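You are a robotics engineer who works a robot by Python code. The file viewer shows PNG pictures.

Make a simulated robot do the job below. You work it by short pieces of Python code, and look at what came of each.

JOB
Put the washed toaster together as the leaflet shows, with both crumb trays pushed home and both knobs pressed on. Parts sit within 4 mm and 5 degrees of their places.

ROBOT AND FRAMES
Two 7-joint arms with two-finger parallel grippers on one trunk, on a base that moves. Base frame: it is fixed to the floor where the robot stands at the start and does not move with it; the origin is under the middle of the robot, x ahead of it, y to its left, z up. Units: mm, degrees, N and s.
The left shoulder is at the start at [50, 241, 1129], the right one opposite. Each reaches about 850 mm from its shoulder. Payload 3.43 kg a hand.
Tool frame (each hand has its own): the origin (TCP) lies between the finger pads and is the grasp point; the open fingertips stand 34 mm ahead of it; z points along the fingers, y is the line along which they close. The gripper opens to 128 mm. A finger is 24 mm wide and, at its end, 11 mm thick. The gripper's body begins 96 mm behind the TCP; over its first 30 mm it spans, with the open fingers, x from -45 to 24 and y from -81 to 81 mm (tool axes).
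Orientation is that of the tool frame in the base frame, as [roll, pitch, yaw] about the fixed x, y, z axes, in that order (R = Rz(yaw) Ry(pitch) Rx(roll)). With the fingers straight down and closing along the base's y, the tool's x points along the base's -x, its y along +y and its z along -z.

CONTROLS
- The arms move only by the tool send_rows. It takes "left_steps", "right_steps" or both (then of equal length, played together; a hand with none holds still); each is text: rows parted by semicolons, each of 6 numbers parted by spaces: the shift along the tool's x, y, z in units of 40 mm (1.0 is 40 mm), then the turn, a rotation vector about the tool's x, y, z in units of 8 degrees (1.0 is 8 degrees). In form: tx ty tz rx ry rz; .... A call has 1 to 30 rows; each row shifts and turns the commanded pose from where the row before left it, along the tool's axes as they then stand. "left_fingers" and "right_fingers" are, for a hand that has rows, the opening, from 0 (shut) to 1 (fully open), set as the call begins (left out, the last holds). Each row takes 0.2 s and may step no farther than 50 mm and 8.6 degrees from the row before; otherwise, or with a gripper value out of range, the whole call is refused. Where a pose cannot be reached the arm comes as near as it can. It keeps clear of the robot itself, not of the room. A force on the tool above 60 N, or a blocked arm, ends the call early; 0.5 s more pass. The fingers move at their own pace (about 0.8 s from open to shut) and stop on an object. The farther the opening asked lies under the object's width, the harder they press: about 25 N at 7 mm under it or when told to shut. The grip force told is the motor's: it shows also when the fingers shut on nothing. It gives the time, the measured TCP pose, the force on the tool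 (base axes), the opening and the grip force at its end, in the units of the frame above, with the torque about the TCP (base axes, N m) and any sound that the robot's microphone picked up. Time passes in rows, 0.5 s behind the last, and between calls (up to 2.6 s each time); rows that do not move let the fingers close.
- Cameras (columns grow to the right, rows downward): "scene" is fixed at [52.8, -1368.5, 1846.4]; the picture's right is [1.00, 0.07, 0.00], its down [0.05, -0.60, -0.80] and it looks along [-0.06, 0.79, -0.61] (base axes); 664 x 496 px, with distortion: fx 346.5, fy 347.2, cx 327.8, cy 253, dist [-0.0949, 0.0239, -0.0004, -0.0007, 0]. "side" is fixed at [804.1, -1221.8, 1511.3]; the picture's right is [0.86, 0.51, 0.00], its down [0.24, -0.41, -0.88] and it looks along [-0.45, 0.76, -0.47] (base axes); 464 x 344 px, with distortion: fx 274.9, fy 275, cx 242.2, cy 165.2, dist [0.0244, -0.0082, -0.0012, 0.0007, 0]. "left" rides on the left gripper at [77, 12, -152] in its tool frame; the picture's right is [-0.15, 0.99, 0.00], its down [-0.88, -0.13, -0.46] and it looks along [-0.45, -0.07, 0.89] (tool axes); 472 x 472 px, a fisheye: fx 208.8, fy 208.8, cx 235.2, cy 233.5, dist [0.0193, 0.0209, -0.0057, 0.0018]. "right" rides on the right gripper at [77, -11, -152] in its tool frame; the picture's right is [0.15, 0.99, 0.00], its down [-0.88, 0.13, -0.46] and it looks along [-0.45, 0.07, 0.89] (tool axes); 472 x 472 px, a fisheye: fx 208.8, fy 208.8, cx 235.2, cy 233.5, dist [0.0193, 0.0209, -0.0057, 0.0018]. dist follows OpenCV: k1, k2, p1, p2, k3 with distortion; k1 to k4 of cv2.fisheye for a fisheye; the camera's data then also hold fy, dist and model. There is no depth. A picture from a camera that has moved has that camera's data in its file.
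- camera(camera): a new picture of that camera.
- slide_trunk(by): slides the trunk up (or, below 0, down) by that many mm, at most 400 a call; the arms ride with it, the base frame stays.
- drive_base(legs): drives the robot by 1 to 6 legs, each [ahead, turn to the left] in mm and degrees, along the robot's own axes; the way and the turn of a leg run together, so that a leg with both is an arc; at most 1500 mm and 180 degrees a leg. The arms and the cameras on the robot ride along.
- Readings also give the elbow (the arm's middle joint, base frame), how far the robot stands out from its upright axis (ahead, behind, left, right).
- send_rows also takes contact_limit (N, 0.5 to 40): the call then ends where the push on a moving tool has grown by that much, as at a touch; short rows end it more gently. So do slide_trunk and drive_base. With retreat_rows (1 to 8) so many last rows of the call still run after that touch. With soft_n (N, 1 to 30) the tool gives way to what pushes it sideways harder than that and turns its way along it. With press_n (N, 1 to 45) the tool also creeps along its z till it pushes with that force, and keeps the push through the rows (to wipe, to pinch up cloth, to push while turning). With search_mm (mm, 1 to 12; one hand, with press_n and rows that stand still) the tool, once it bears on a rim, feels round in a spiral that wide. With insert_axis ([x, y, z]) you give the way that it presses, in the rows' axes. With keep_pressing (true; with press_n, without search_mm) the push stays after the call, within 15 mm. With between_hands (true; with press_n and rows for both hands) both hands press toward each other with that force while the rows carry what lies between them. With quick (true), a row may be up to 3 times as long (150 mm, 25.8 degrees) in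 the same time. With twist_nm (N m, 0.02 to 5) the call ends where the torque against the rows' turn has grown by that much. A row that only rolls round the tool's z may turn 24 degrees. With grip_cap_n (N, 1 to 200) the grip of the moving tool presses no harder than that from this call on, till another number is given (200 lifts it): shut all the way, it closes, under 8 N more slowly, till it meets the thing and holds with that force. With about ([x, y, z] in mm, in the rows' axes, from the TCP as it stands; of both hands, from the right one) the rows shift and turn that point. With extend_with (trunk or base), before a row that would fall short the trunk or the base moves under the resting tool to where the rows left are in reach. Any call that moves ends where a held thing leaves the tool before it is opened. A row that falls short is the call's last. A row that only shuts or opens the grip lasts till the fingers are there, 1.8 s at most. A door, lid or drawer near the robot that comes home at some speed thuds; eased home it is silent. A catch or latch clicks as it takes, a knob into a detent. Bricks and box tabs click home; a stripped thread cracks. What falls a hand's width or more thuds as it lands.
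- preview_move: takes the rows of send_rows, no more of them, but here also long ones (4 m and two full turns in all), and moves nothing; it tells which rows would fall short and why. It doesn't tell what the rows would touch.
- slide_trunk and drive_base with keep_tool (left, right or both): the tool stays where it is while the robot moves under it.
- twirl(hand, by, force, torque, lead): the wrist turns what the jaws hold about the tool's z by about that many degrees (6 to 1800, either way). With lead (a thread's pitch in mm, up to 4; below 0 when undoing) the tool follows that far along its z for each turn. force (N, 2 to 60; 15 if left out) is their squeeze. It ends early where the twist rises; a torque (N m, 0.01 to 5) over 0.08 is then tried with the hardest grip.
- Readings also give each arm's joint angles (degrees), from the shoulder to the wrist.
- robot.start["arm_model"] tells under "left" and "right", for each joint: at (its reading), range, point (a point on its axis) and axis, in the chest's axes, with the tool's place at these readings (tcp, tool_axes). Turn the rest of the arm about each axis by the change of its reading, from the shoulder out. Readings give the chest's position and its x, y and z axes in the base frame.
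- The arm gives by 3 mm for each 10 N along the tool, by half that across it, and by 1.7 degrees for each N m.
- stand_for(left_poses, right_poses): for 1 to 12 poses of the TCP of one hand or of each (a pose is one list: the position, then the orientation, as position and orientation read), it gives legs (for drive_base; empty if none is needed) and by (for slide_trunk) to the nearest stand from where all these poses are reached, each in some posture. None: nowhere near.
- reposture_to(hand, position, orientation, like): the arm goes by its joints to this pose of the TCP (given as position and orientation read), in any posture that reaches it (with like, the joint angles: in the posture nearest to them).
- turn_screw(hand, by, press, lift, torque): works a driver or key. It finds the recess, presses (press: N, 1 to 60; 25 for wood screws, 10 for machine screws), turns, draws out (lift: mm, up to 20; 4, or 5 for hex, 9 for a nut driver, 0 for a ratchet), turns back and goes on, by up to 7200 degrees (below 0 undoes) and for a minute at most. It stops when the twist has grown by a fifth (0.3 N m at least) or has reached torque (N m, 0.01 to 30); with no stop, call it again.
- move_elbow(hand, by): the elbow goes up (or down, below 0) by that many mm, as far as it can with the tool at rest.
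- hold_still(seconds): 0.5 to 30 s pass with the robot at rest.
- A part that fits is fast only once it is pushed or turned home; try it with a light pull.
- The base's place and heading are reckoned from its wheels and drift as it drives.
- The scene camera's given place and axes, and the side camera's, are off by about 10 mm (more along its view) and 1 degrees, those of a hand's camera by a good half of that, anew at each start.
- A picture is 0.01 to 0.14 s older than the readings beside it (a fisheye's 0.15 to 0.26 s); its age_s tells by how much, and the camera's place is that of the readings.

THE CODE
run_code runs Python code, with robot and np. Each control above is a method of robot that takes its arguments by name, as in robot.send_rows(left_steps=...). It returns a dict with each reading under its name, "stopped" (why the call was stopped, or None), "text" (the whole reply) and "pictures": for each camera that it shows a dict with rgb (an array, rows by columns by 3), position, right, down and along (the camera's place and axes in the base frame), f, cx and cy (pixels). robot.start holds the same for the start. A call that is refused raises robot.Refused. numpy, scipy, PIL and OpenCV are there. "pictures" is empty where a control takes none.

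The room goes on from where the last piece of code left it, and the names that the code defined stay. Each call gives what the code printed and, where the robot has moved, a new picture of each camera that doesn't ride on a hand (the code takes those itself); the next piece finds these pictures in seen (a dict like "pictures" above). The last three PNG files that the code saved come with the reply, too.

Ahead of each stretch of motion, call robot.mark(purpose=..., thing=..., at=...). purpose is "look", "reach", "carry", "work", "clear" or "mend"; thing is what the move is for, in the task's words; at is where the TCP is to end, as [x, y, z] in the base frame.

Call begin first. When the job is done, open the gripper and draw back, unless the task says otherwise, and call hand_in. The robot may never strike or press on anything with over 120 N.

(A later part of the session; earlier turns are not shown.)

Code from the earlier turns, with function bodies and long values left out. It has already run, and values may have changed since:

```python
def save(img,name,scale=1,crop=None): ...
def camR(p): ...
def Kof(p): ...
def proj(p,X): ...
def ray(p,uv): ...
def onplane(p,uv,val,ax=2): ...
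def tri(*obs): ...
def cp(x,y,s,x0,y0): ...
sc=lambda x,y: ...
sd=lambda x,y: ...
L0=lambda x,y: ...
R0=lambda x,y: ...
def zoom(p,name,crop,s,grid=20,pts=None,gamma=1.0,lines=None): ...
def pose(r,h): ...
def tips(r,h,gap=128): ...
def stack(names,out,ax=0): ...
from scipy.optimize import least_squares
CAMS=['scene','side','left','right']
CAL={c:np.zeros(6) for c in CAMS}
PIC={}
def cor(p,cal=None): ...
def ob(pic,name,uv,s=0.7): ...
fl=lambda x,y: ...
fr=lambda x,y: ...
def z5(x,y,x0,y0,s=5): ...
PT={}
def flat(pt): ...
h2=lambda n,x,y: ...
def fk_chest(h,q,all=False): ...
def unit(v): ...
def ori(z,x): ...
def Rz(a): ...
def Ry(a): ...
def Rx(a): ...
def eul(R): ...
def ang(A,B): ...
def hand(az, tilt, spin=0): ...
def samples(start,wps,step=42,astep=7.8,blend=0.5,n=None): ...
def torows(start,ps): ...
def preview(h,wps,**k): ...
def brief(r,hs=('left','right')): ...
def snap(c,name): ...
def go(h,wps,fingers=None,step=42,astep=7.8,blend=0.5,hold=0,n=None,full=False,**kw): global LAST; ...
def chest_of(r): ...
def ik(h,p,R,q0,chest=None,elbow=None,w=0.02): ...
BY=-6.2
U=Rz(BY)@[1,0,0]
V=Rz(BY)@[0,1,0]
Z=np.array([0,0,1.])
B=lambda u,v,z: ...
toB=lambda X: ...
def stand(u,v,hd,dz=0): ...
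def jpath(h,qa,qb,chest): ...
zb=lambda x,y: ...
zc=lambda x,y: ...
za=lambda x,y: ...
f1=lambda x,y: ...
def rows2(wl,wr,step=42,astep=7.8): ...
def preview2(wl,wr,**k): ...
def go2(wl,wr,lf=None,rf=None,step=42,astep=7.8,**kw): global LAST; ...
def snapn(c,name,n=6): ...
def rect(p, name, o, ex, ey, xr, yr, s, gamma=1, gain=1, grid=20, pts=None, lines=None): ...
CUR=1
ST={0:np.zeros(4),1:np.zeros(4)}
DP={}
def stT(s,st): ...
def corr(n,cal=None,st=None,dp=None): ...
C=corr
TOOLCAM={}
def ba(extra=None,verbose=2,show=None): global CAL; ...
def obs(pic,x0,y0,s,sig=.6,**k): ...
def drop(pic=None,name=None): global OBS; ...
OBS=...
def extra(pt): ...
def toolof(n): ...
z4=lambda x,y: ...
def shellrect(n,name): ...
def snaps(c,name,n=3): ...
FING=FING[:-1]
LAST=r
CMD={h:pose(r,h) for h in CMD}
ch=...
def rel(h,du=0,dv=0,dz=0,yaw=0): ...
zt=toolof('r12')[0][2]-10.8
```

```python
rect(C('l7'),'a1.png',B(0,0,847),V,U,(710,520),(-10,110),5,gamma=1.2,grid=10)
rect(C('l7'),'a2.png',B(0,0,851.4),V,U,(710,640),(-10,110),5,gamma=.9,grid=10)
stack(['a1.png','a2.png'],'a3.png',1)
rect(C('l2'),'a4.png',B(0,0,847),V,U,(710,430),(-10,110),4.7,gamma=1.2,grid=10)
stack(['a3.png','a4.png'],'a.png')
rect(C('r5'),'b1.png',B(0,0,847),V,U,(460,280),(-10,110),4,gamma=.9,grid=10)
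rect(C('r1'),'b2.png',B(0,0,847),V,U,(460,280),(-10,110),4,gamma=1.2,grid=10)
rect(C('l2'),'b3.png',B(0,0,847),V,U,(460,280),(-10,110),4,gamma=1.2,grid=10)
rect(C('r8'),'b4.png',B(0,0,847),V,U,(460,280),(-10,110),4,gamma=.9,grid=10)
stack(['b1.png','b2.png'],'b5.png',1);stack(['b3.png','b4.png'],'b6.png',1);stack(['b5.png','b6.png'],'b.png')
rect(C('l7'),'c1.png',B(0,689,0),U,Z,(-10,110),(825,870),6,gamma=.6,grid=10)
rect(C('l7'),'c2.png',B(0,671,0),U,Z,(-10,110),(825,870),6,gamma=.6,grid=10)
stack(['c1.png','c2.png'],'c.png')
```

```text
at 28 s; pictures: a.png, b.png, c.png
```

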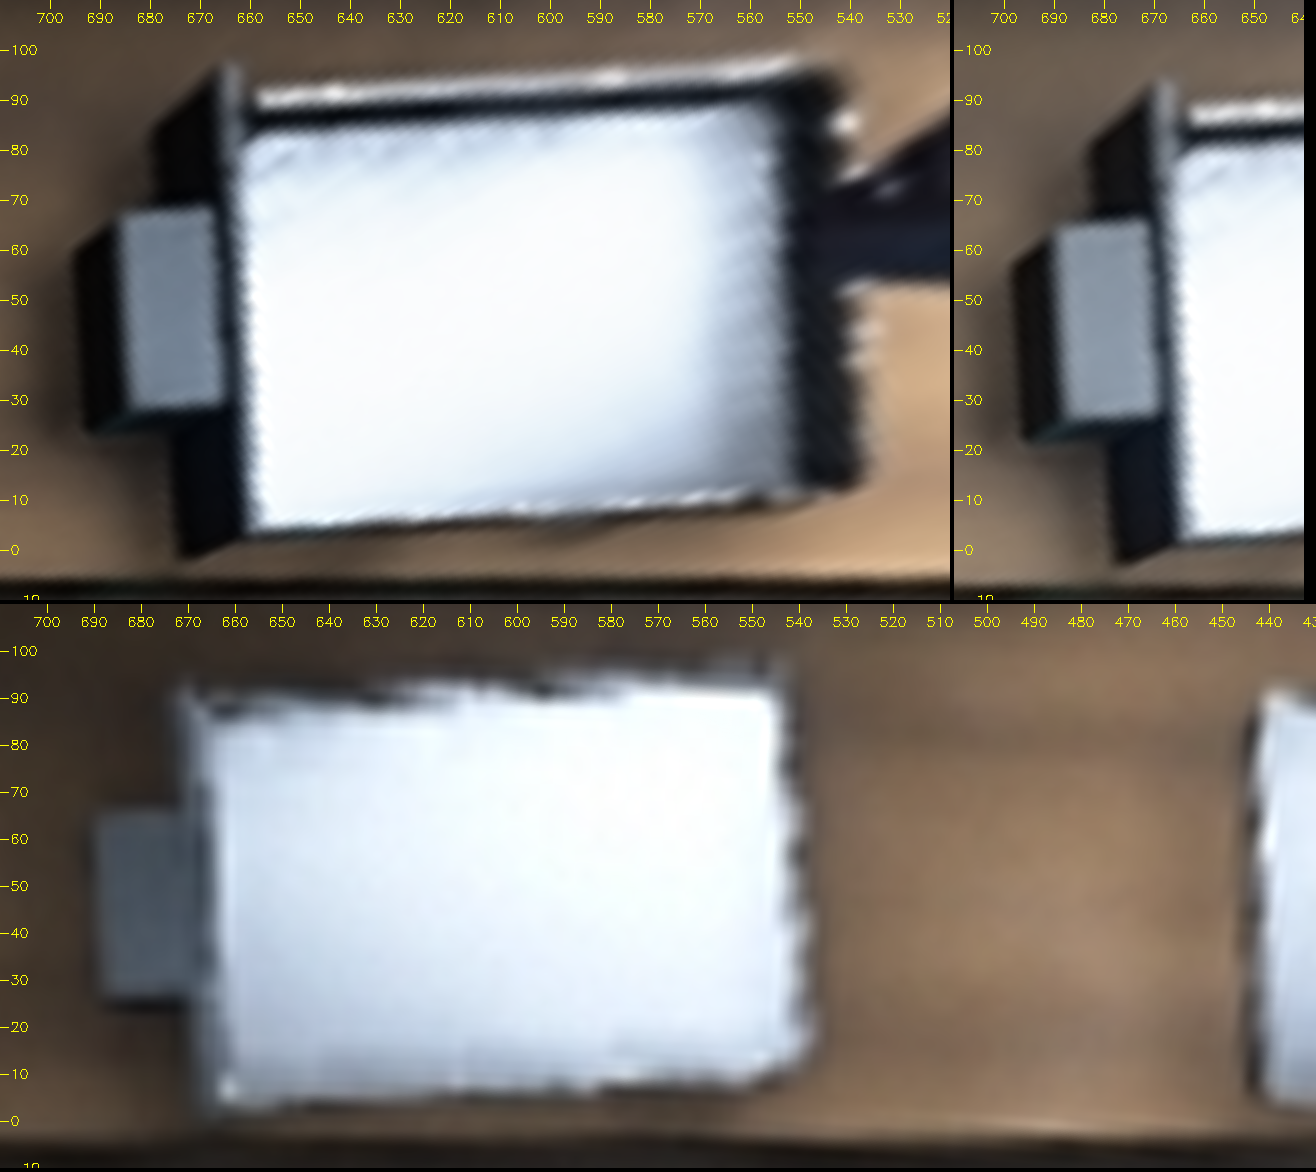

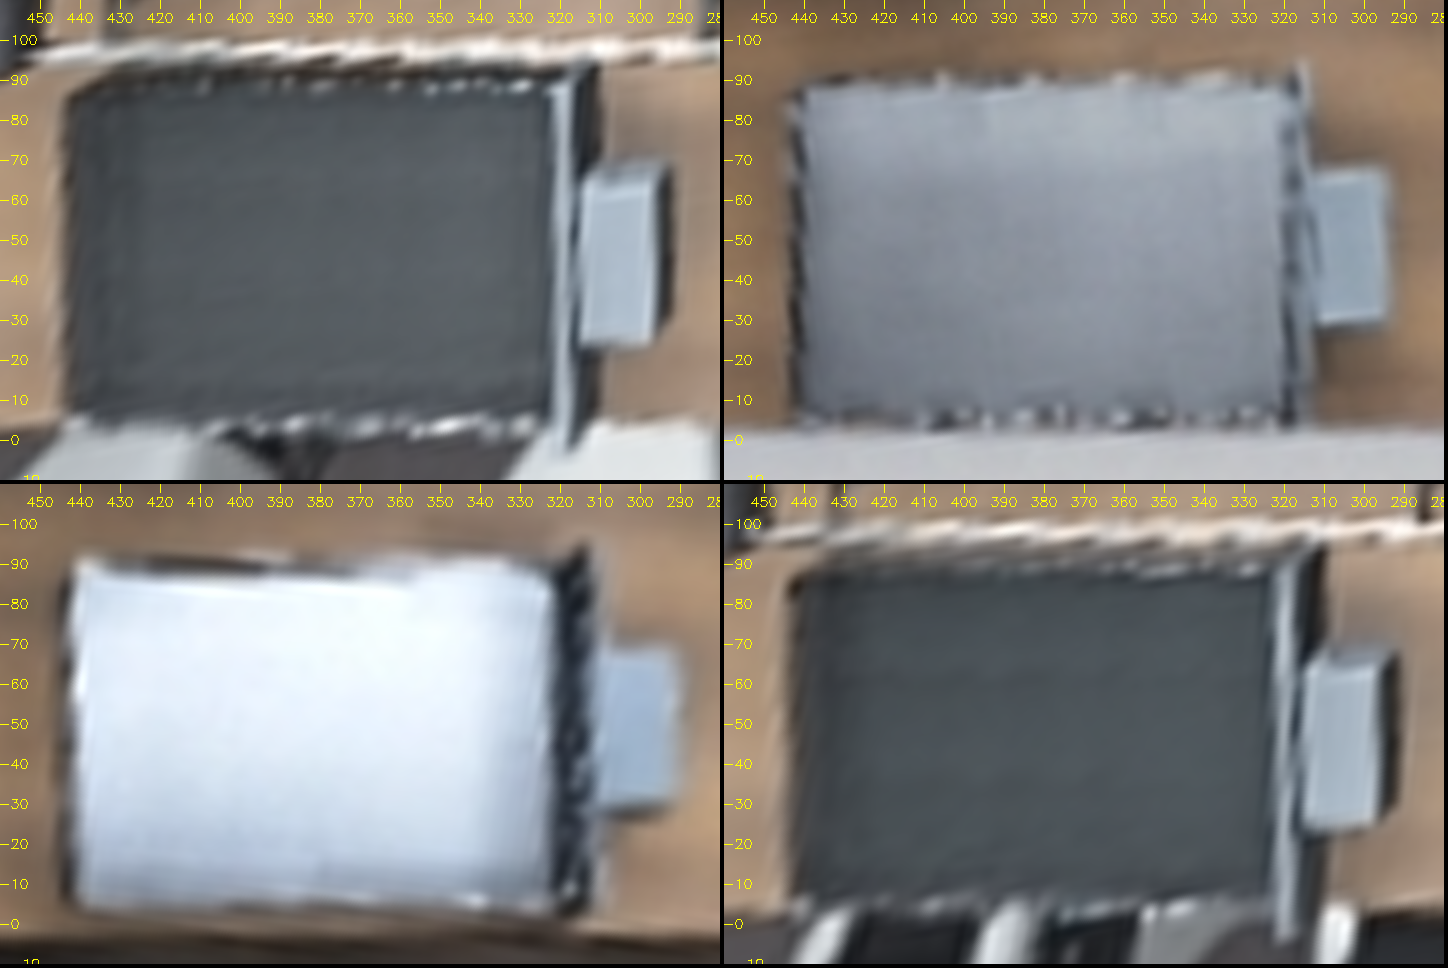

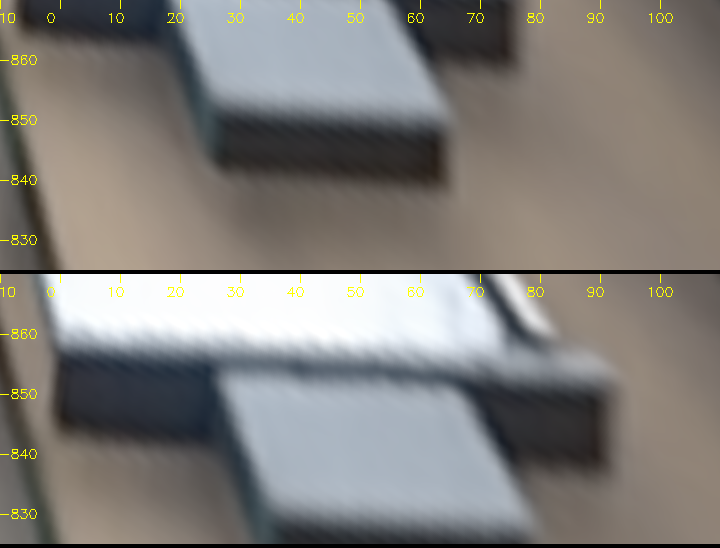

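```python
def traypose(fu,fv,az,tz,tilt,spin,s=13.5):
    # flange's outer face centre (fu,fv), tray pointing to board azimuth az, fingertip height tz
    R=hand(BY+az,tilt,spin);d=Rz(BY+az)@[1,0,0]
    return (B(fu,fv,tz)-d*s-34*R[:,2],R)
def back(P,d): return (P[0]-d*P[1][:,2],P[1])
def up(P,d): return (P[0]+Z*d,P[1])
def prevlong(h,wps):
    r=robot.preview_move(**{h+'_steps':torows(CMD[h],wps)});print(h,r['text'])
for t in(22,):
    g2=traypose(46.3,670.3,-87.7,843,t,180)
    prevlong('left',[back(g2,45),g2,up(g2,20),traypose(15,680,-45,865,t,180),traypose(-2,664,0,856,t,180),traypose(60,664,0,856,t,180),traypose(133,664,0,856,t,180)])
for t in(20,25,30):
    g1=traypose(48.5,312,90,843,t,0)
    prevlong('right',[up(CMD['right'],60),(B(70,330,1080),hand(BY+90,t)),back(g1,45),g1,up(g1,20),traypose(0,400,45,865,t,0),traypose(-2,516.5,0,856,t,0),traypose(60,516.5,0,856,t,0),traypose(133,516.5,0,856,t,0)])
zoom(PIC['side2'],'a1.png',(370,55,440,125),8,10);zoom(PIC['scene2'],'a2.png',(525,155,595,225),8,10);stack(['a1.png','a2.png'],'a.png',1)
```

```text
left every row is in reach
right right hand would fall short: row 7 (row 7: joint 4 at its end (1 is at the shoulder); short by 130.0 mm and 44.0 degrees; another posture of the arm reaches the last pose; with extend_with the robot looks for a place from which the rows are in reach)
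right right hand would fall short: row 6, 7, 8 (row 6: joint 4 at its end (1 is at the shoulder); short by 6.0 mm and 2.0 degrees; another posture of the arm reaches the last pose; with extend_with the robot looks for a place from which the rows are in reach)
right right hand would fall short: row 6, 7, 8 (row 6: joint 4 at its end (1 is at the shoulder); short by 8.0 mm and 3.0 degrees; another posture of the arm reaches the last pose; with extend_with the robot looks for a place from which the rows are in reach)
at 28 s; pictures: scene, side, a.png
```

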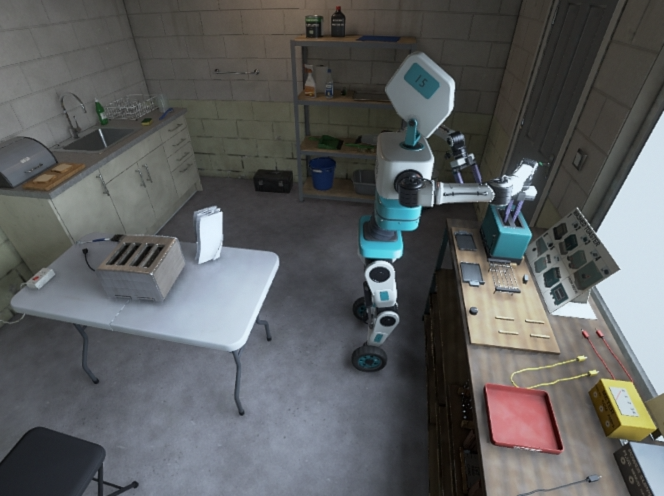

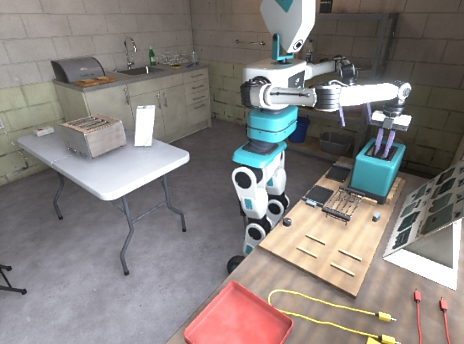

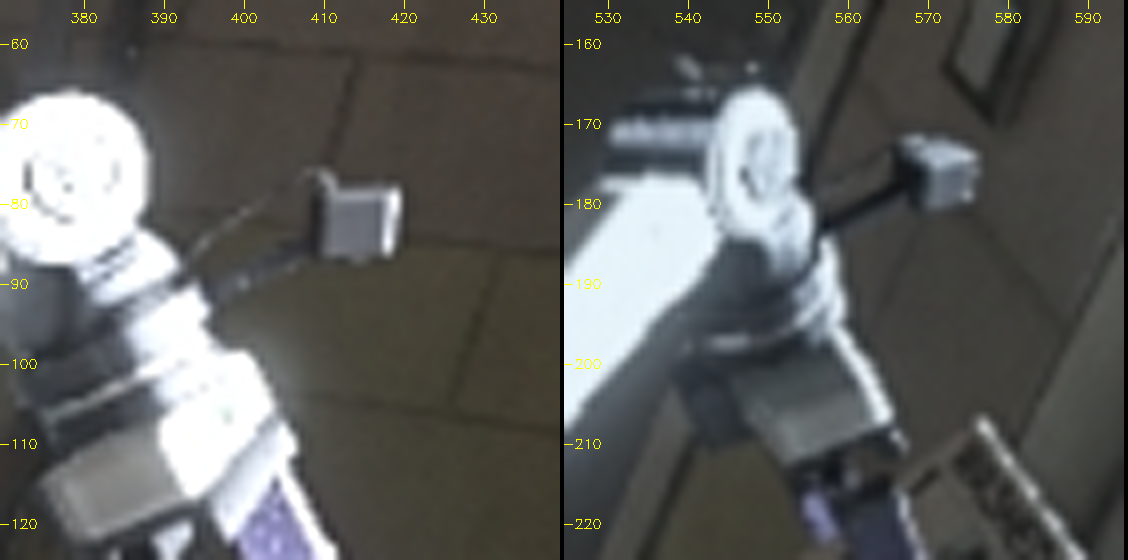

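```python
for n in('scene2','side2'): PIC[n]['stand']=1
X,e=tri((C('scene2'),(571,176.3)),(C('side2'),(414.3,82.3)));p,R=toolof('r2');print(R.T@(X-p),e)
X,e=tri((C('scene2'),(548.5,174)),(C('side2'),(378,76.5)));print(R.T@(X-p),e)
for t in(18,20,22,25,30):
    p,R=traypose(133,516.5,0,856,t,0)
    print(t,toB(p+R@[84,-11,-160]).round(), toB(p+R@[24,0,-96]).round())
for q4 in(130,135,140,144):
    P,Q,pts=fk_chest('right',[90,30,-90,q4,0,0,0],True);print(q4,np.linalg.norm(pts[5]-pts[1]))
c,A=chest_of(LAST);sh=c+A@[50,-241.2,0];print(toB(sh))
def traycorners(fu,fv,az,L=128,w=43):
    d=np.array([np.cos(np.radians(az)),np.sin(np.radians(az))]);n=np.array([-d[1],d[0]]);f=np.array([fu,fv])
    return np.array([f+d*L-n*w,f+d*L+n*w]).round()
for t in (20,22):
  q=np.array([85,77,-110,116,-91,58,-47.])
  for k in [(48.5,312,90),(55,400,85),(35,470,62),(5,510,40),(-8,520,18),(-4,516.5,0),(60,516.5,0),(133,516.5,0)]:
    p,R=traypose(*k,860,t,0);w=p-236*R[:,2]
    q0=q.copy();q0[2]=-100
    q,e,el=ik('right',p,R,q0)
    print(t,k,traycorners(*k).tolist(),w.round(),round(np.linalg.norm(w-sh)),q,e,el)
```

```text
[  85.02752173  -15.20197629 -170.17677789] [[-0.1, 0.1], [0.1, -0.1]]
[  20.10826551   14.12359884 -236.48304317] [[-0.3, 0.4], [0.4, -0.5]]
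18 [ 139.  528. 1066.] [102. 516. 987.]
20 [ 132.  528. 1067.] [ 98. 516. 986.]
22 [ 125.  528. 1067.] [ 93. 516. 986.]
25 [ 114.  528. 1067.] [ 86. 516. 984.]
30 [  95.  528. 1066.] [ 75. 516. 981.]
130 294.1775977176006
135 270.5381526588927
140 246.3872967918427
144 226.73002581920306
[-271.91790722  336.1391311  1227.88912   ]
20 (48.5, 312, 90) [[92.0, 440.0], [6.0, 440.0]] [ 574. -405. 1114.] 364 [  81.   83. -103.  114.  -83.   59.  -58.] 0.0 [ 329. -546. 1215.]
20 (55, 400, 85) [[109.0, 524.0], [23.0, 531.0]] [ 581. -317. 1114.] 340 [  79.   71. -101.  120.  -93.   56.  -32.] 0.0 [ 386. -528. 1202.]
20 (35, 470, 62) [[133.0, 563.0], [57.0, 603.0]] [ 530. -229. 1114.] 284 [  72.   62.  -97.  132. -118.   60.   20.] 0.0 [ 427. -505. 1176.]
20 (5, 510, 40) [[131.0, 559.0], [75.0, 625.0]] [ 476. -157. 1114.] 250 [  66.   48.  -95.  139. -135.   78.   61.] 0.0 [ 473. -457. 1136.]
20 (-8, 520, 18) [[127.0, 519.0], [100.0, 600.0]] [ 449. -109. 1114.] 250 [  62.   35.  -94.  139. -140.   94.   90.] 0.0 [ 503. -404. 1103.]
20 (-4, 516.5, 0) [[124.0, 474.0], [124.0, 560.0]] [ 451.  -80. 1114.] 268 [  61.   29.  -92.  136. -139.  104.  109.] 0.0 [ 515. -372. 1089.]
20 (60, 516.5, 0) [[188.0, 474.0], [188.0, 560.0]] [ 514.  -87. 1114.] 311 [  66.   32.  -92.  126. -134.   94.  100.] 0.0 [ 521. -387. 1118.]
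20 (133, 516.5, 0) [[261.0, 474.0], [261.0, 560.0]] [ 587.  -94. 1114.] 367 [  72.   32.  -92.  114. -129.   86.   90.] 0.0 [ 530. -388. 1143.]
22 (48.5, 312, 90) [[92.0, 440.0], [6.0, 440.0]] [ 574. -414. 1110.] 368 [  81.   83. -103.  113.  -80.   58.  -61.] 0.0 [ 325. -547. 1215.]
22 (55, 400, 85) [[109.0, 524.0], [23.0, 531.0]] [ 580. -326. 1110.] 342 [  79.   72. -101.  120.  -91.   54.  -35.] 0.0 [ 380. -531. 1203.]
22 (35, 470, 62) [[133.0, 563.0], [57.0, 603.0]] [ 525. -236. 1110.] 281 [  71.   64.  -96.  133. -120.   58.   19.] 0.0 [ 418. -510. 1175.]
22 (5, 510, 40) [[131.0, 559.0], [75.0, 625.0]] [ 469. -162. 1110.] 244 [  64.   49.  -95.  140. -139.   77.   61.] 0.0 [ 466. -462. 1131.]
22 (-8, 520, 18) [[127.0, 519.0], [100.0, 600.0]] [ 440. -111. 1110.] 245 [  60.   36.  -94.  140. -144.   96.   90.] 0.0 [ 497. -405. 1094.]
22 (-4, 516.5, 0) [[124.0, 474.0], [124.0, 560.0]] [ 442.  -79. 1110.] 264 [  58.   28.  -92.  136. -143.  106.  108.] 0.0 [ 510. -370. 1078.]
22 (60, 516.5, 0) [[188.0, 474.0], [188.0, 560.0]] [ 505.  -86. 1110.] 306 [  64.   32.  -91.  128. -138.   96.  100.] 0.0 [ 517. -386. 1108.]
22 (133, 516.5, 0) [[261.0, 474.0], [261.0, 560.0]] [ 578.  -94. 1110.] 361 [  70.   32.  -91.  115. -132.   87.   91.] 0.0 [ 527. -389. 1135.]
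at 28 s; pictures: none, as the robot has not moved
```

```python
TL_,TR_=22,17
g2=traypose(46.3,670.3,-87.7,843,TL_,180);g1=traypose(48.5,312,90,843,TR_,0)
prevlong('right',[up(CMD['right'],60),(B(70,330,1080),hand(BY+90,TR_)),back(g1,45),g1,up(g1,20)]+[traypose(*k,860,TR_,0) for k in [(52,400,86),(30,470,62),(0,510,40),(-10,520,18),(-4,516.5,0),(60,516.5,0),(133,516.5,0)]])
robot.mark(purpose='clear',thing='toaster shell',at=(CMD['right'][0]+Z*50).round().tolist())
r=go('right',[up(CMD['right'],3)],fingers=38/128,hold=1)
```

```text
right every row is in reach
t 29.4 stopped: None []
right [771.6, -39.6, 1019.2] [-179.7, -0.2, 84.1] F [0.3, 0.8, 0.2] T [-0.01, -0.02, 0.0] gap 39.0 0.1 q [96.2, 9.2, -95.5, 63.0, -82.3, 88.8, -30.5] elbow [581.4, -267.1, 1260.8]
   off cmd [-0.5  0.8 -8.7] 0.42
at 29 s; pictures: scene, side
```

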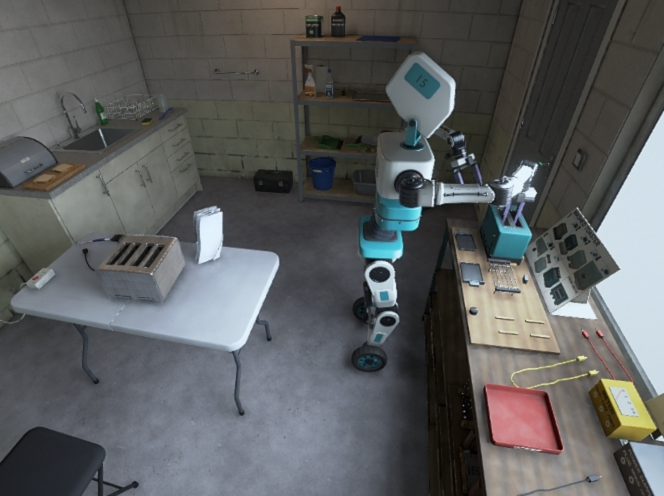

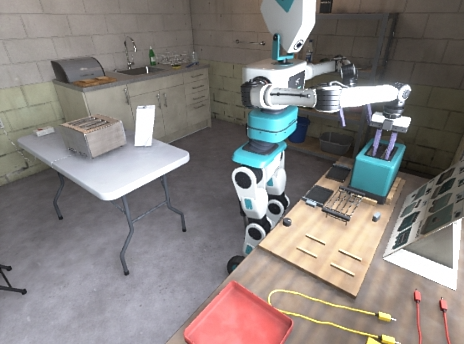

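```python
CMD['right']=pose(LAST,'right');CMD['left']=pose(LAST,'left')
wr=[up(CMD['right'],66),(B(150,450,1092),hand(BY+90,6)),(B(62,300,1040),hand(BY+90,TR_)),back(g1,52)]
wl=[(B(38,735,985),hand(BY-72,26,180)),back(g2,52)]
a=samples(CMD['right'],wr,38,7,blend=0.3);print([toB(p).round().tolist() for p,R in a])
b=samples(CMD['left'],wl,n=len(a))
a+=[a[-1]];b+=[b[-1]]
robot.mark(purpose='reach',thing='crumb trays',at=g2[0].round().tolist())
r=robot.send_rows(right_steps=torows(CMD['right'],a),left_steps=torows(CMD['left'],b),left_fingers=58/128);LAST=r
CMD['right']=a[-1];CMD['left']=b[-1];brief(r)
snaps('right','r13',4);snaps('left','l13',6)
zoom(PIC['l13'],'a.png',(100,100,400,310),4,20,gamma=.7)
zoom(PIC['r13'],'b.png',(100,30,400,310),4,20,gamma=.7)
```

```text
[[205.0, 591.0, 1056.0], [201.0, 582.0, 1084.0], [189.0, 549.0, 1087.0], [175.0, 515.0, 1089.0], [162.0, 480.0, 1090.0], [147.0, 447.0, 1088.0], [130.0, 416.0, 1080.0], [112.0, 385.0, 1070.0], [94.0, 355.0, 1059.0], [76.0, 324.0, 1048.0], [63.0, 302.0, 1029.0], [57.0, 290.0, 997.0], [53.0, 282.0, 961.0], [49.0, 273.0, 925.0]]
t 32.7 stopped: None []
left [626.1, 103.1, 924.0] [-179.8, 22.1, 86.0] F [-0.4, -0.6, -1.1] T [0.01, 0.02, 0.03] gap 57.9 0.0 q [83.5, 46.3, -98.2, 111.5, 92.8, -60.7, -31.9] elbow [494.0, 450.8, 1199.5]
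   off cmd [0.6 1.1 1.3] 0.27
right [583.7, -337.2, 929.7] [179.9, -16.8, 83.8] F [0.0, -0.1, 0.4] T [0.0, -0.03, -0.01] gap 39.0 0.1 q [82.0, 84.9, -95.8, 116.8, -83.0, 67.8, -55.1] elbow [317.8, -545.3, 1217.6]
   off cmd [2.  1.3 4.5] 0.22
at 33 s; pictures: scene, side, a.png, b.png
```

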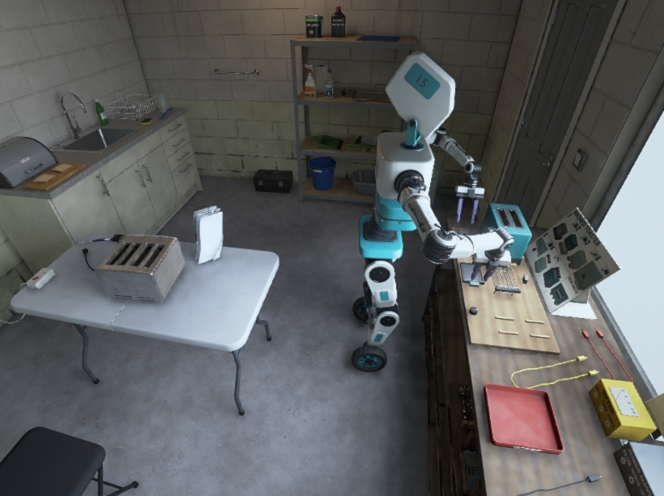

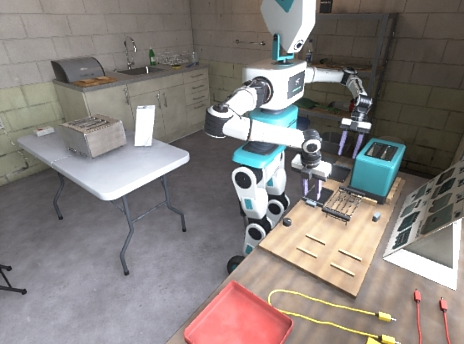

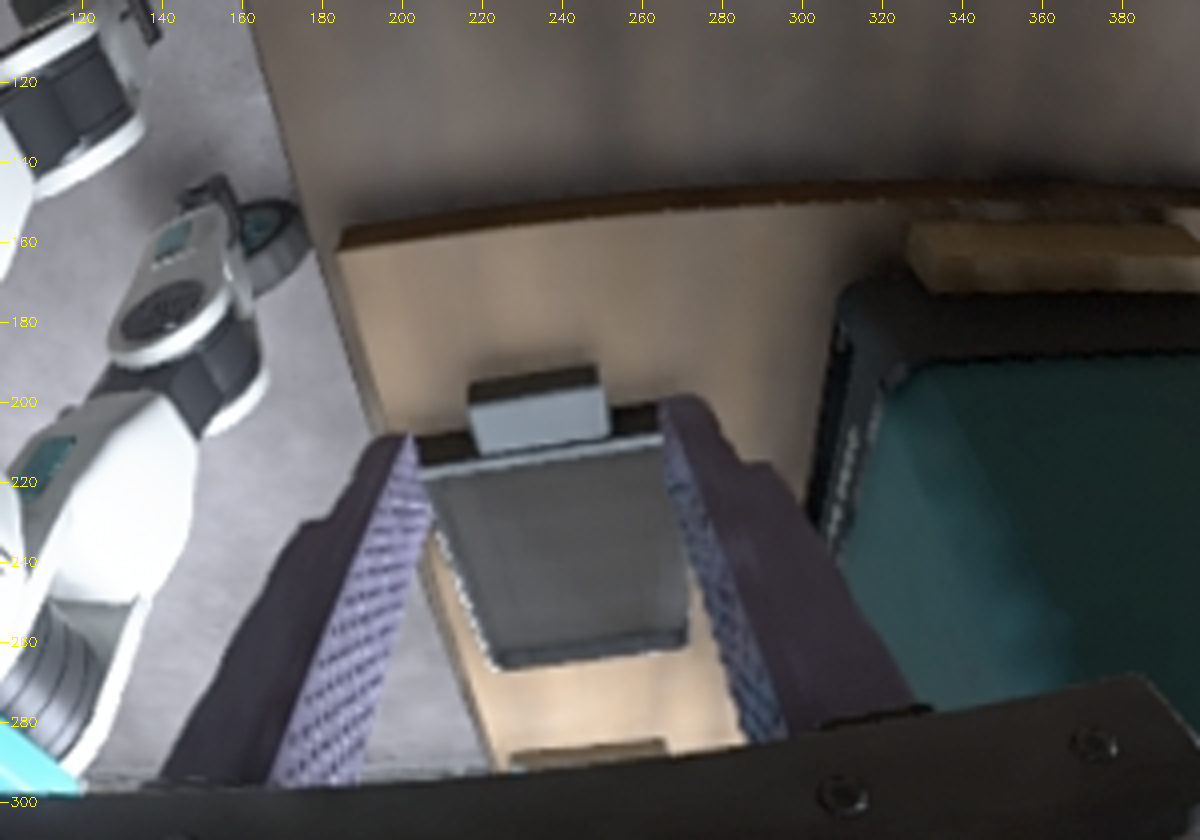

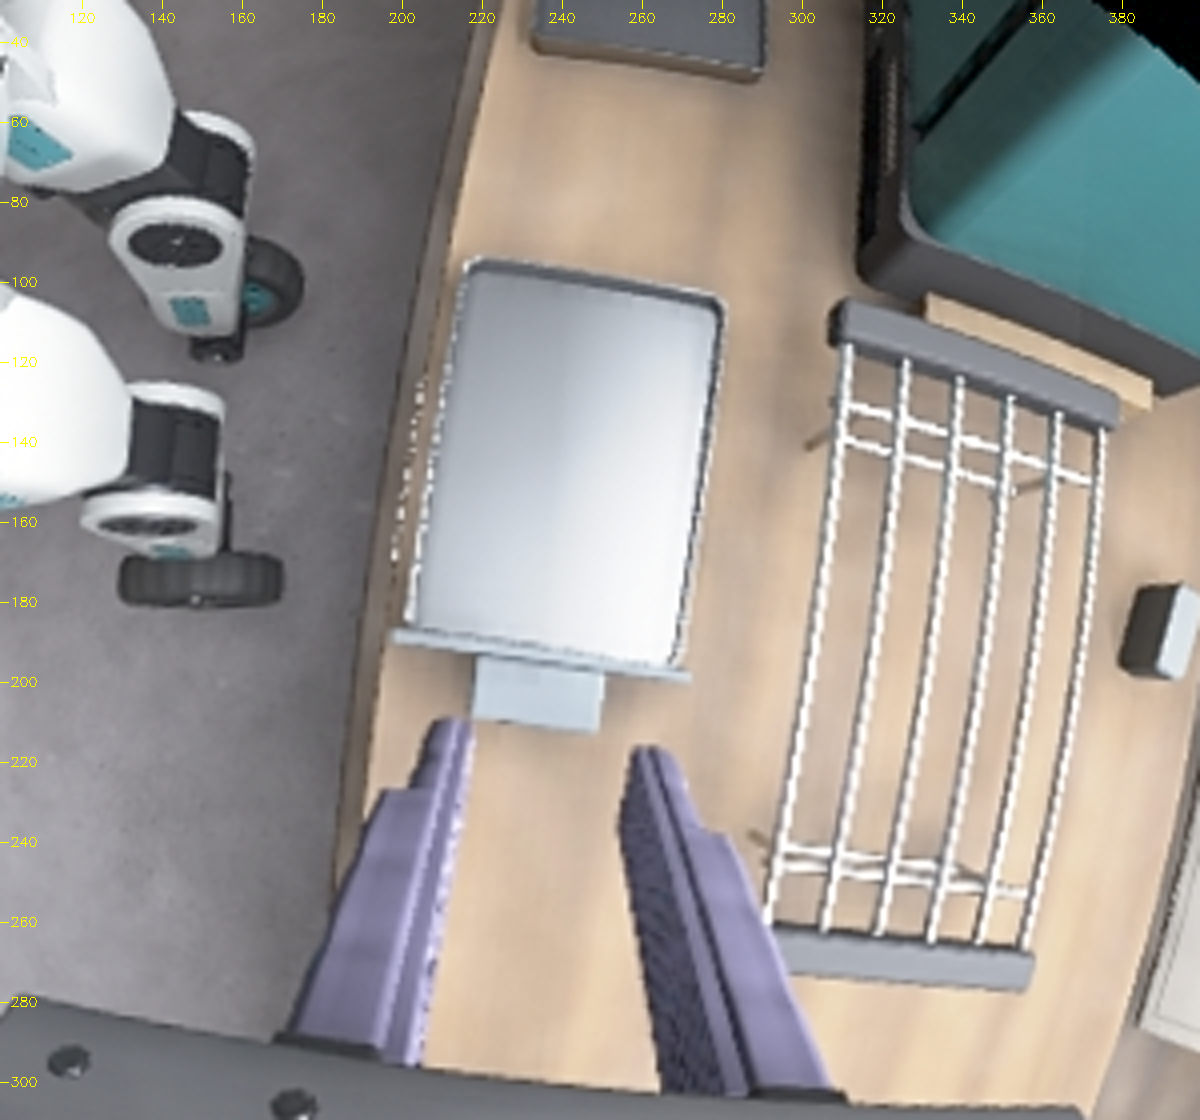

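```python
zoom(PIC['l13'],'a.png',(175,145,295,280),9,10,gamma=.7)
zoom(PIC['r13'],'b.png',(185,85,295,235),8,10,gamma=1)
zoom(PIC['r13'],'c.png',(280,90,410,290),6,10,gamma=1)
```

```text
at 33 s; pictures: a.png, b.png, c.png
```

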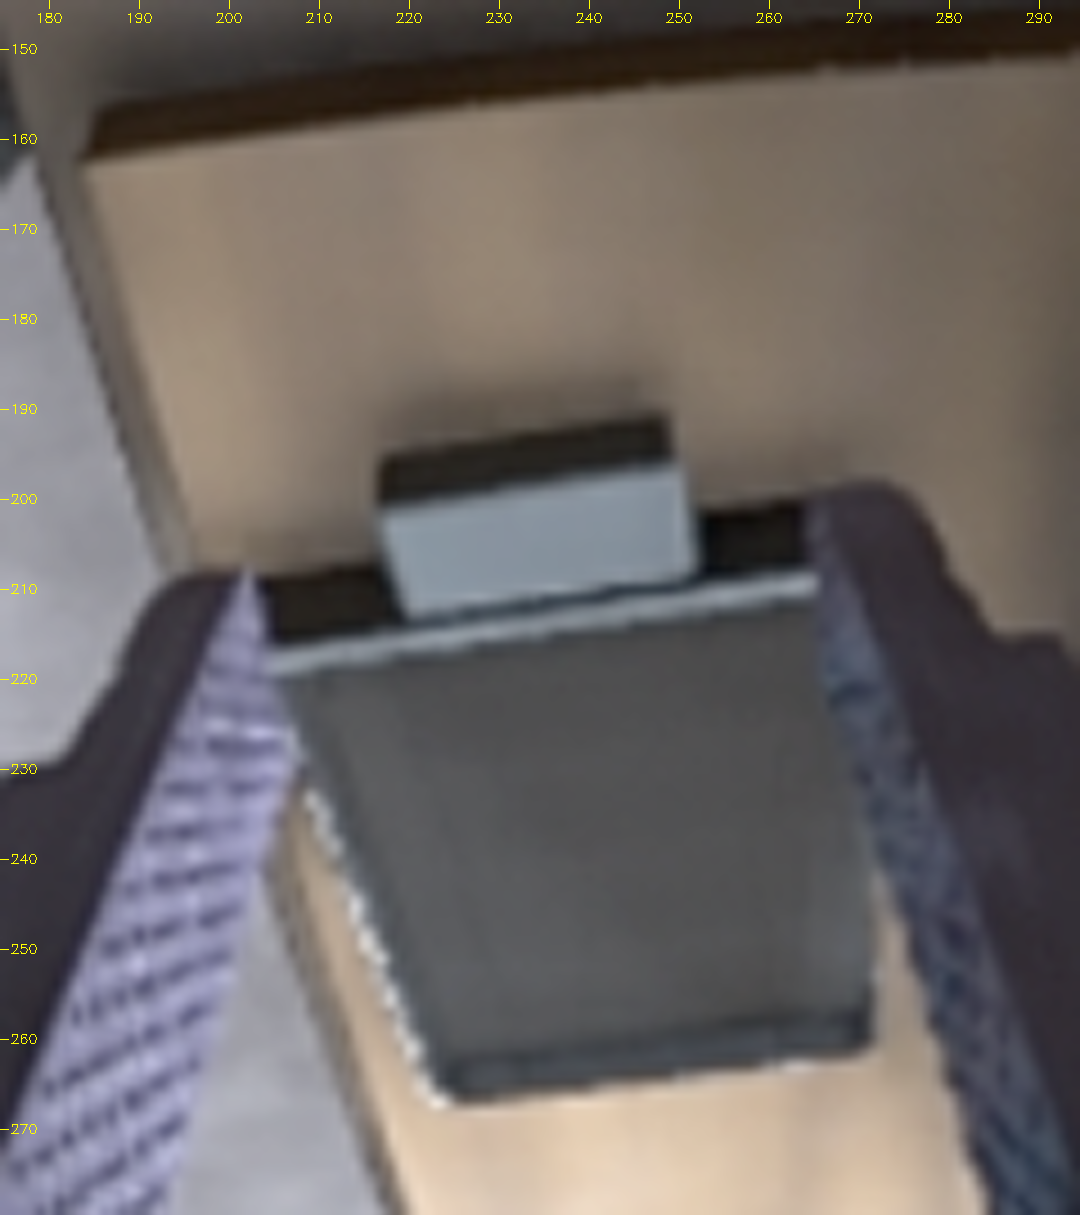

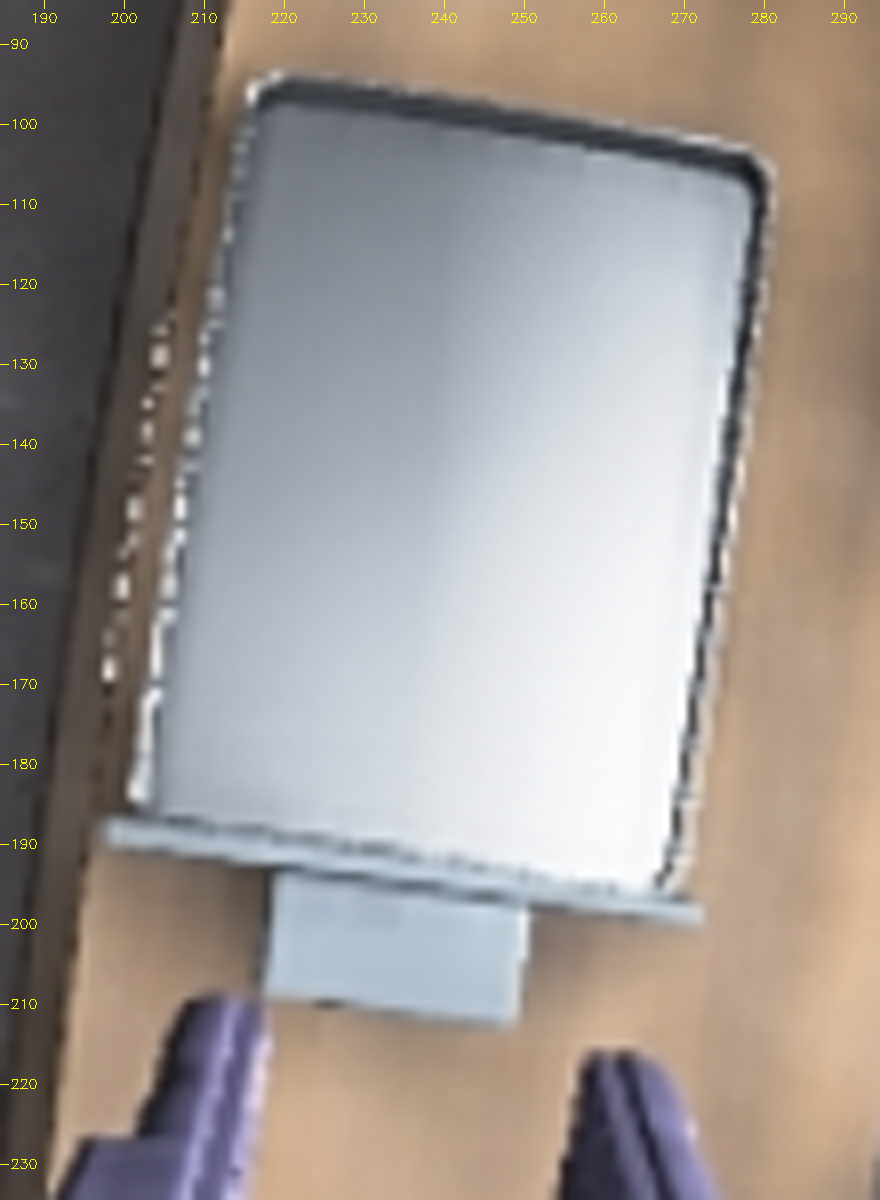

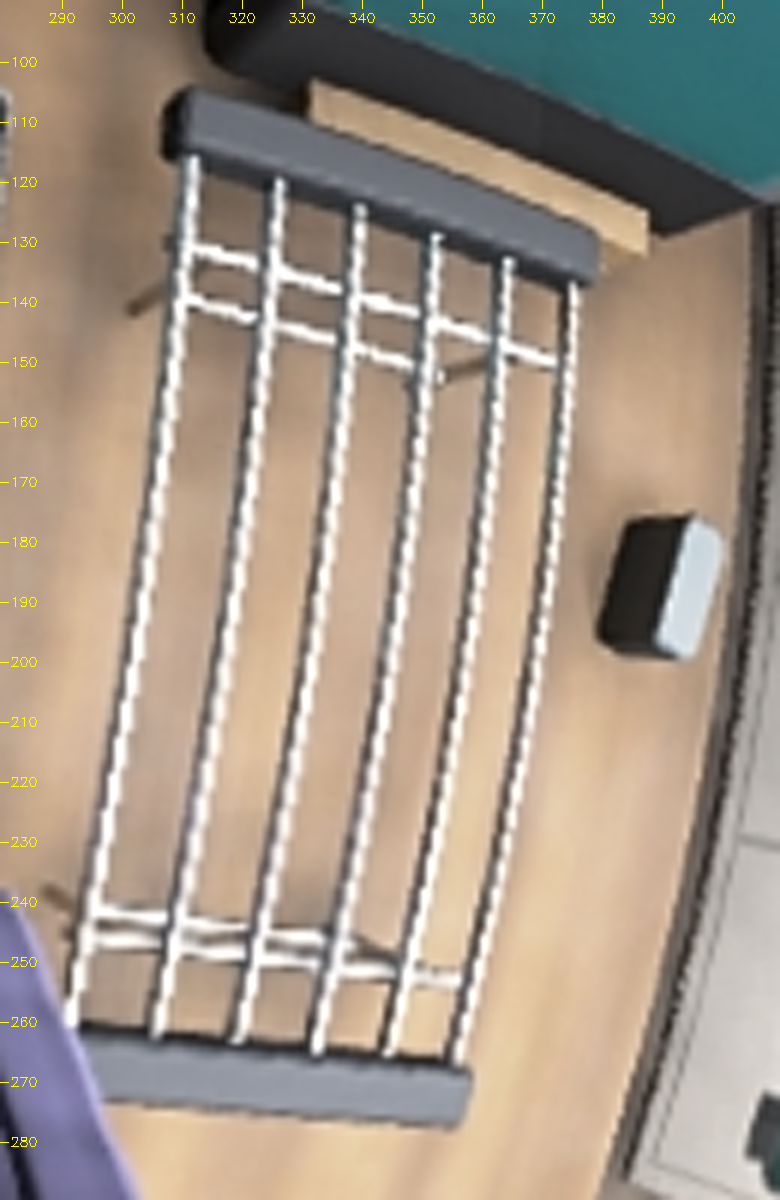

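```python
import inspect
LOOSE={'l8':4,'r8':4,'r1':2,'r3':3}
def ba(extra=None,verbose=2,show=None,nfev=20):
    global CAL
    obs=OBS
    names=sorted({o[1] for o in obs if isinstance(o[1],str)})
    for n in names:
        if n not in PT:
            oo=[(C(o[0]),o[2]) for o in obs if isinstance(o[1],str) and o[1]==n]
            PT[n]=tri(*oo)[0] if len(oo)>1 else onplane(*oo[0],850)
    pics=sorted({o[0] for o in obs}); hp=[n for n in pics if PIC[n]['cam'] in('left','right')]
    ss=[s for s in ST if s!=CUR]
    x0=np.concatenate([CAL[c] for c in CAMS]+[ST[s] for s in ss]+[DP.get(n,np.zeros(6)) for n in hp]+[PT[n] for n in names])
    by={pn:[o for o in obs if o[0]==pn] for pn in pics}
    UV={pn:np.array([o[2] for o in by[pn]]) for pn in pics};SG={pn:np.array([o[3] for o in by[pn]])[:,None] for pn in pics}
    cache={}
    def res(x,full=False):
        cal={c:x[6*i:6*i+6] for i,c in enumerate(CAMS)};k=24
        st={CUR:np.zeros(4)}
        for s in ss: st[s]=x[k:k+4];k+=4
        dp={}
        for n in hp: dp[n]=x[k:k+6];k+=6
        pt={n:x[k+3*i:k+3+3*i] for i,n in enumerate(names)}
        r=[];rr={}
        for pn in pics:
            key=(pn,cal[PIC[pn]['cam']].tobytes(),st[PIC[pn]['stand']].tobytes(),dp[pn].tobytes() if pn in dp else 0)
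            if key not in cache: cache[key]=(corr(pn,cal,st,dp),stT(PIC[pn]['stand'],st))
            q,(A,t)=cache[key];c=np.array([200.,0,0])
            X=np.array([pt[o[1]] if isinstance(o[1],str) else c+A@(o[1]-c)+t for o in by[pn]])
            e=proj(q,X)-UV[pn]
            if full: rr[pn]=[(o[1] if isinstance(o[1],str) else '*',k_.round(1).tolist()) for o,k_ in zip(by[pn],e) if np.abs(k_).max()>0.75]
            r.append((e/SG[pn]).ravel())
        for h in('left','right'):
            ff=[f for f in FING if f[0]==h];key=(h,cal[h].tobytes())
            if key not in cache: cache[key]=proj(cor(TOOLCAM[h],cal),[f[1] for f in ff])-np.array([f[2] for f in ff])
            e=cache[key];rr['F'+h]=e.round(1).tolist()
            r.append((e/np.array([f[3] for f in ff])[:,None]).ravel())
        for c in CAMS: r.append(cal[c]/(np.array([10,10,20,1,1,1.]) if c in('scene','side') else np.array([4,4,6,.6,.6,.6])))
        for s in ss: r.append(st[s]/np.array([5,5,1,.4]))
        for n in hp: r.append(dp[n]/np.r_[[.7*LOOSE.get(n,1)]*3,.15,.15,.15])
        if extra: r.append(np.array(extra(pt)))
        return (cal,st,dp,pt,rr) if full else np.concatenate(r)
    s=least_squares(res,x0,loss='soft_l1',f_scale=2,max_nfev=nfev)
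    cal,st,dp,pt,rr=res(s.x,True)
    CAL=cal;PT.update(pt);ST.update(st);DP.update(dp)
    if verbose:
        for c in CAMS: print(c,CAL[c].round(2))
        print({k:v.round(2).tolist() for k,v in ST.items()})
        print({k:DP[k].round(2).tolist() for k in hp})
        print({n:toB(PT[n]).round(1).tolist() for n in (show or names)})
    if verbose>1:
        for k,v in rr.items():
            if v: print(k,v)
obs('l13',175,145,9,.5,bNL=(80,160),u2a=(379,511),u2b=(680,463),u2c=(407,620),u2d=(702,574),u2e=(381,459),u2f=(667,414))
obs('l7',130,100,6,u2c=(312,409),u2d=(463,470),u2e=(359,324),u2f=(499,385))
FING+=[('left',(12,-29,34),cp(247,567,9,175,145),.6),('left',(12,29,34),cp(805,494,9,175,145),.7),('left',(-12,-29,34),cp(301,762,9,175,145),1)]
drop('r5','u1b');drop('r8','u1b');drop('r8','u1a')
obs('r13',185,85,8,.5,u1a=(264,995),u1b=(518,1024))
obs('r13',280,90,6,1,rkNL=(185,115),rkFL=(598,258),rkFR=(468,1098),lev=(690,588))
FING+=[('right',(12,-19.5,34),cp(270,1002,8,185,85),.6),('right',(12,19.5,34),cp(585,1052,8,185,85),.6)]
ba(extra,2,show=['bNL','bNR','u1a','u1b','u2a','u2b','u2c','u2d','u2e','u2f','lev','stem','shaft','cNL','cNR','cFL','cFR','dial','rkNL','rkFL','rkFR','rkNR'])
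rect(C('l13'),'a1.png',B(0,0,848.5),V,U,(710,520),(-10,110),5,gamma=.7,grid=10)
rect(C('r13'),'a2.png',B(0,0,848.5),V,U,(460,270),(-10,110),5,gamma=1,grid=10)
stack(['a1.png','a2.png'],'a.png')
for n in('l13','r13'): print(toB(toolof(n)[0]),eul(toolof(n)[1]))
print({h:toB(CMD[h][0]) for h in CMD})
```

```text
scene [ -2.24  -0.44 -21.54  -1.86  -0.25   0.39]
side [ 2.52 -3.22  2.73 -0.51 -0.34  0.02]
left [ 1.57  1.23  2.7  -0.19 -0.25 -0.32]
right [-1.43 -4.98 -9.    0.26  0.14 -0.23]
{0: [-2.37, 1.22, -0.28, 0.1], 1: [0.0, 0.0, 0.0, 0.0]}
{'l13': [0.5, -0.62, 0.13, -0.04, -0.04, -0.01], 'l2': [-0.08, -0.05, 0.06, 0.04, 0.09, -0.08], 'l7': [-0.31, 0.7, -0.18, -0.01, 0.08, 0.05], 'l8': [-0.12, -2.04, 1.09, -0.05, -0.07, -0.03], 'left0': [-0.02, -0.02, 0.06, -0.03, -0.0, -0.01], 'r1': [-0.81, 0.22, 0.45, -0.03, 0.02, 0.05], 'r13': [0.33, 0.04, -0.12, 0.0, -0.02, -0.02], 'r2': [-0.38, -0.08, 0.07, 0.02, 0.03, 0.07], 'r3': [-0.3, 0.41, -0.37, -0.02, 0.03, -0.01], 'r5': [0.06, 0.04, 0.08, 0.02, -0.02, 0.01], 'r8': [-0.21, 0.62, 0.79, 0.02, 0.0, -0.0], 'right0': [-0.14, 0.12, -0.02, 0.07, 0.05, -0.01]}
{'bNL': [-3.3, 736.3, 836.6], 'bNR': [-0.5, 0.1, 836.5], 'u1a': [28.1, 293.9, 852.0], 'u1b': [66.6, 294.6, 852.0], 'u2a': [25.4, 688.2, 851.9], 'u2b': [63.7, 690.4, 851.9], 'u2c': [26.0, 669.4, 852.3], 'u2d': [65.8, 671.8, 851.9], 'u2e': [25.5, 688.9, 842.0], 'u2f': [63.3, 689.4, 839.5], 'lev': [276.8, 368.3, 859.2], 'stem': [125.5, 500.6, 967.3], 'shaft': [123.7, 589.6, 864.9], 'cNL': [154.1, 693.7, 1004.3], 'cNR': [155.6, 486.1, 1004.4], 'cFL': [256.2, 694.2, 1004.3], 'cFR': [257.1, 486.3, 1004.5], 'dial': [25.2, 149.6, 853.2], 'rkNL': [113.3, 424.3, 889.3], 'rkFL': [211.3, 426.1, 889.3], 'rkFR': [212.5, 244.2, 889.3], 'rkNR': [114.2, 244.7, 889.3]}
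left0 [('t2b', [-0.1, -0.8])]
r2 [('lBR', [1.0, -0.5])]
right0 [('rkFL', [-0.1, -0.9])]
scene0 [('bNL', [-0.8, -2.1]), ('t2b', [0.9, -0.1])]
side0 [('sNL', [1.0, -0.2]), ('cNL', [0.3, -1.7]), ('cFR', [-1.0, 1.4]), ('cNR', [0.1, 1.1])]
Fleft [[-0.4, 0.3], [0.1, -0.5], [-0.1, 0.1], [0.7, 0.8], [0.3, -0.1], [-0.4, -0.3], [-0.7, 0.7]]
Fright [[-0.1, 0.2], [-0.7, 0.1], [-0.0, -0.5], [-0.6, -0.1], [1.4, 0.3], [-0.3, -0.1], [0.1, 0.1], [-0.2, -0.5]]
[ 45.27170348 715.92161881 924.1342915 ] [-179.85578482   22.00472194   85.89857979]
[ 49.58219002 274.77863581 929.04028372] [179.90263683 -16.70744276  83.82560379]
{'left': array([ 44.46532827, 715.97933787, 922.73781149]), 'right': array([ 48.5       , 273.35603339, 925.24220901])}
at 33 s; pictures: a.png
```

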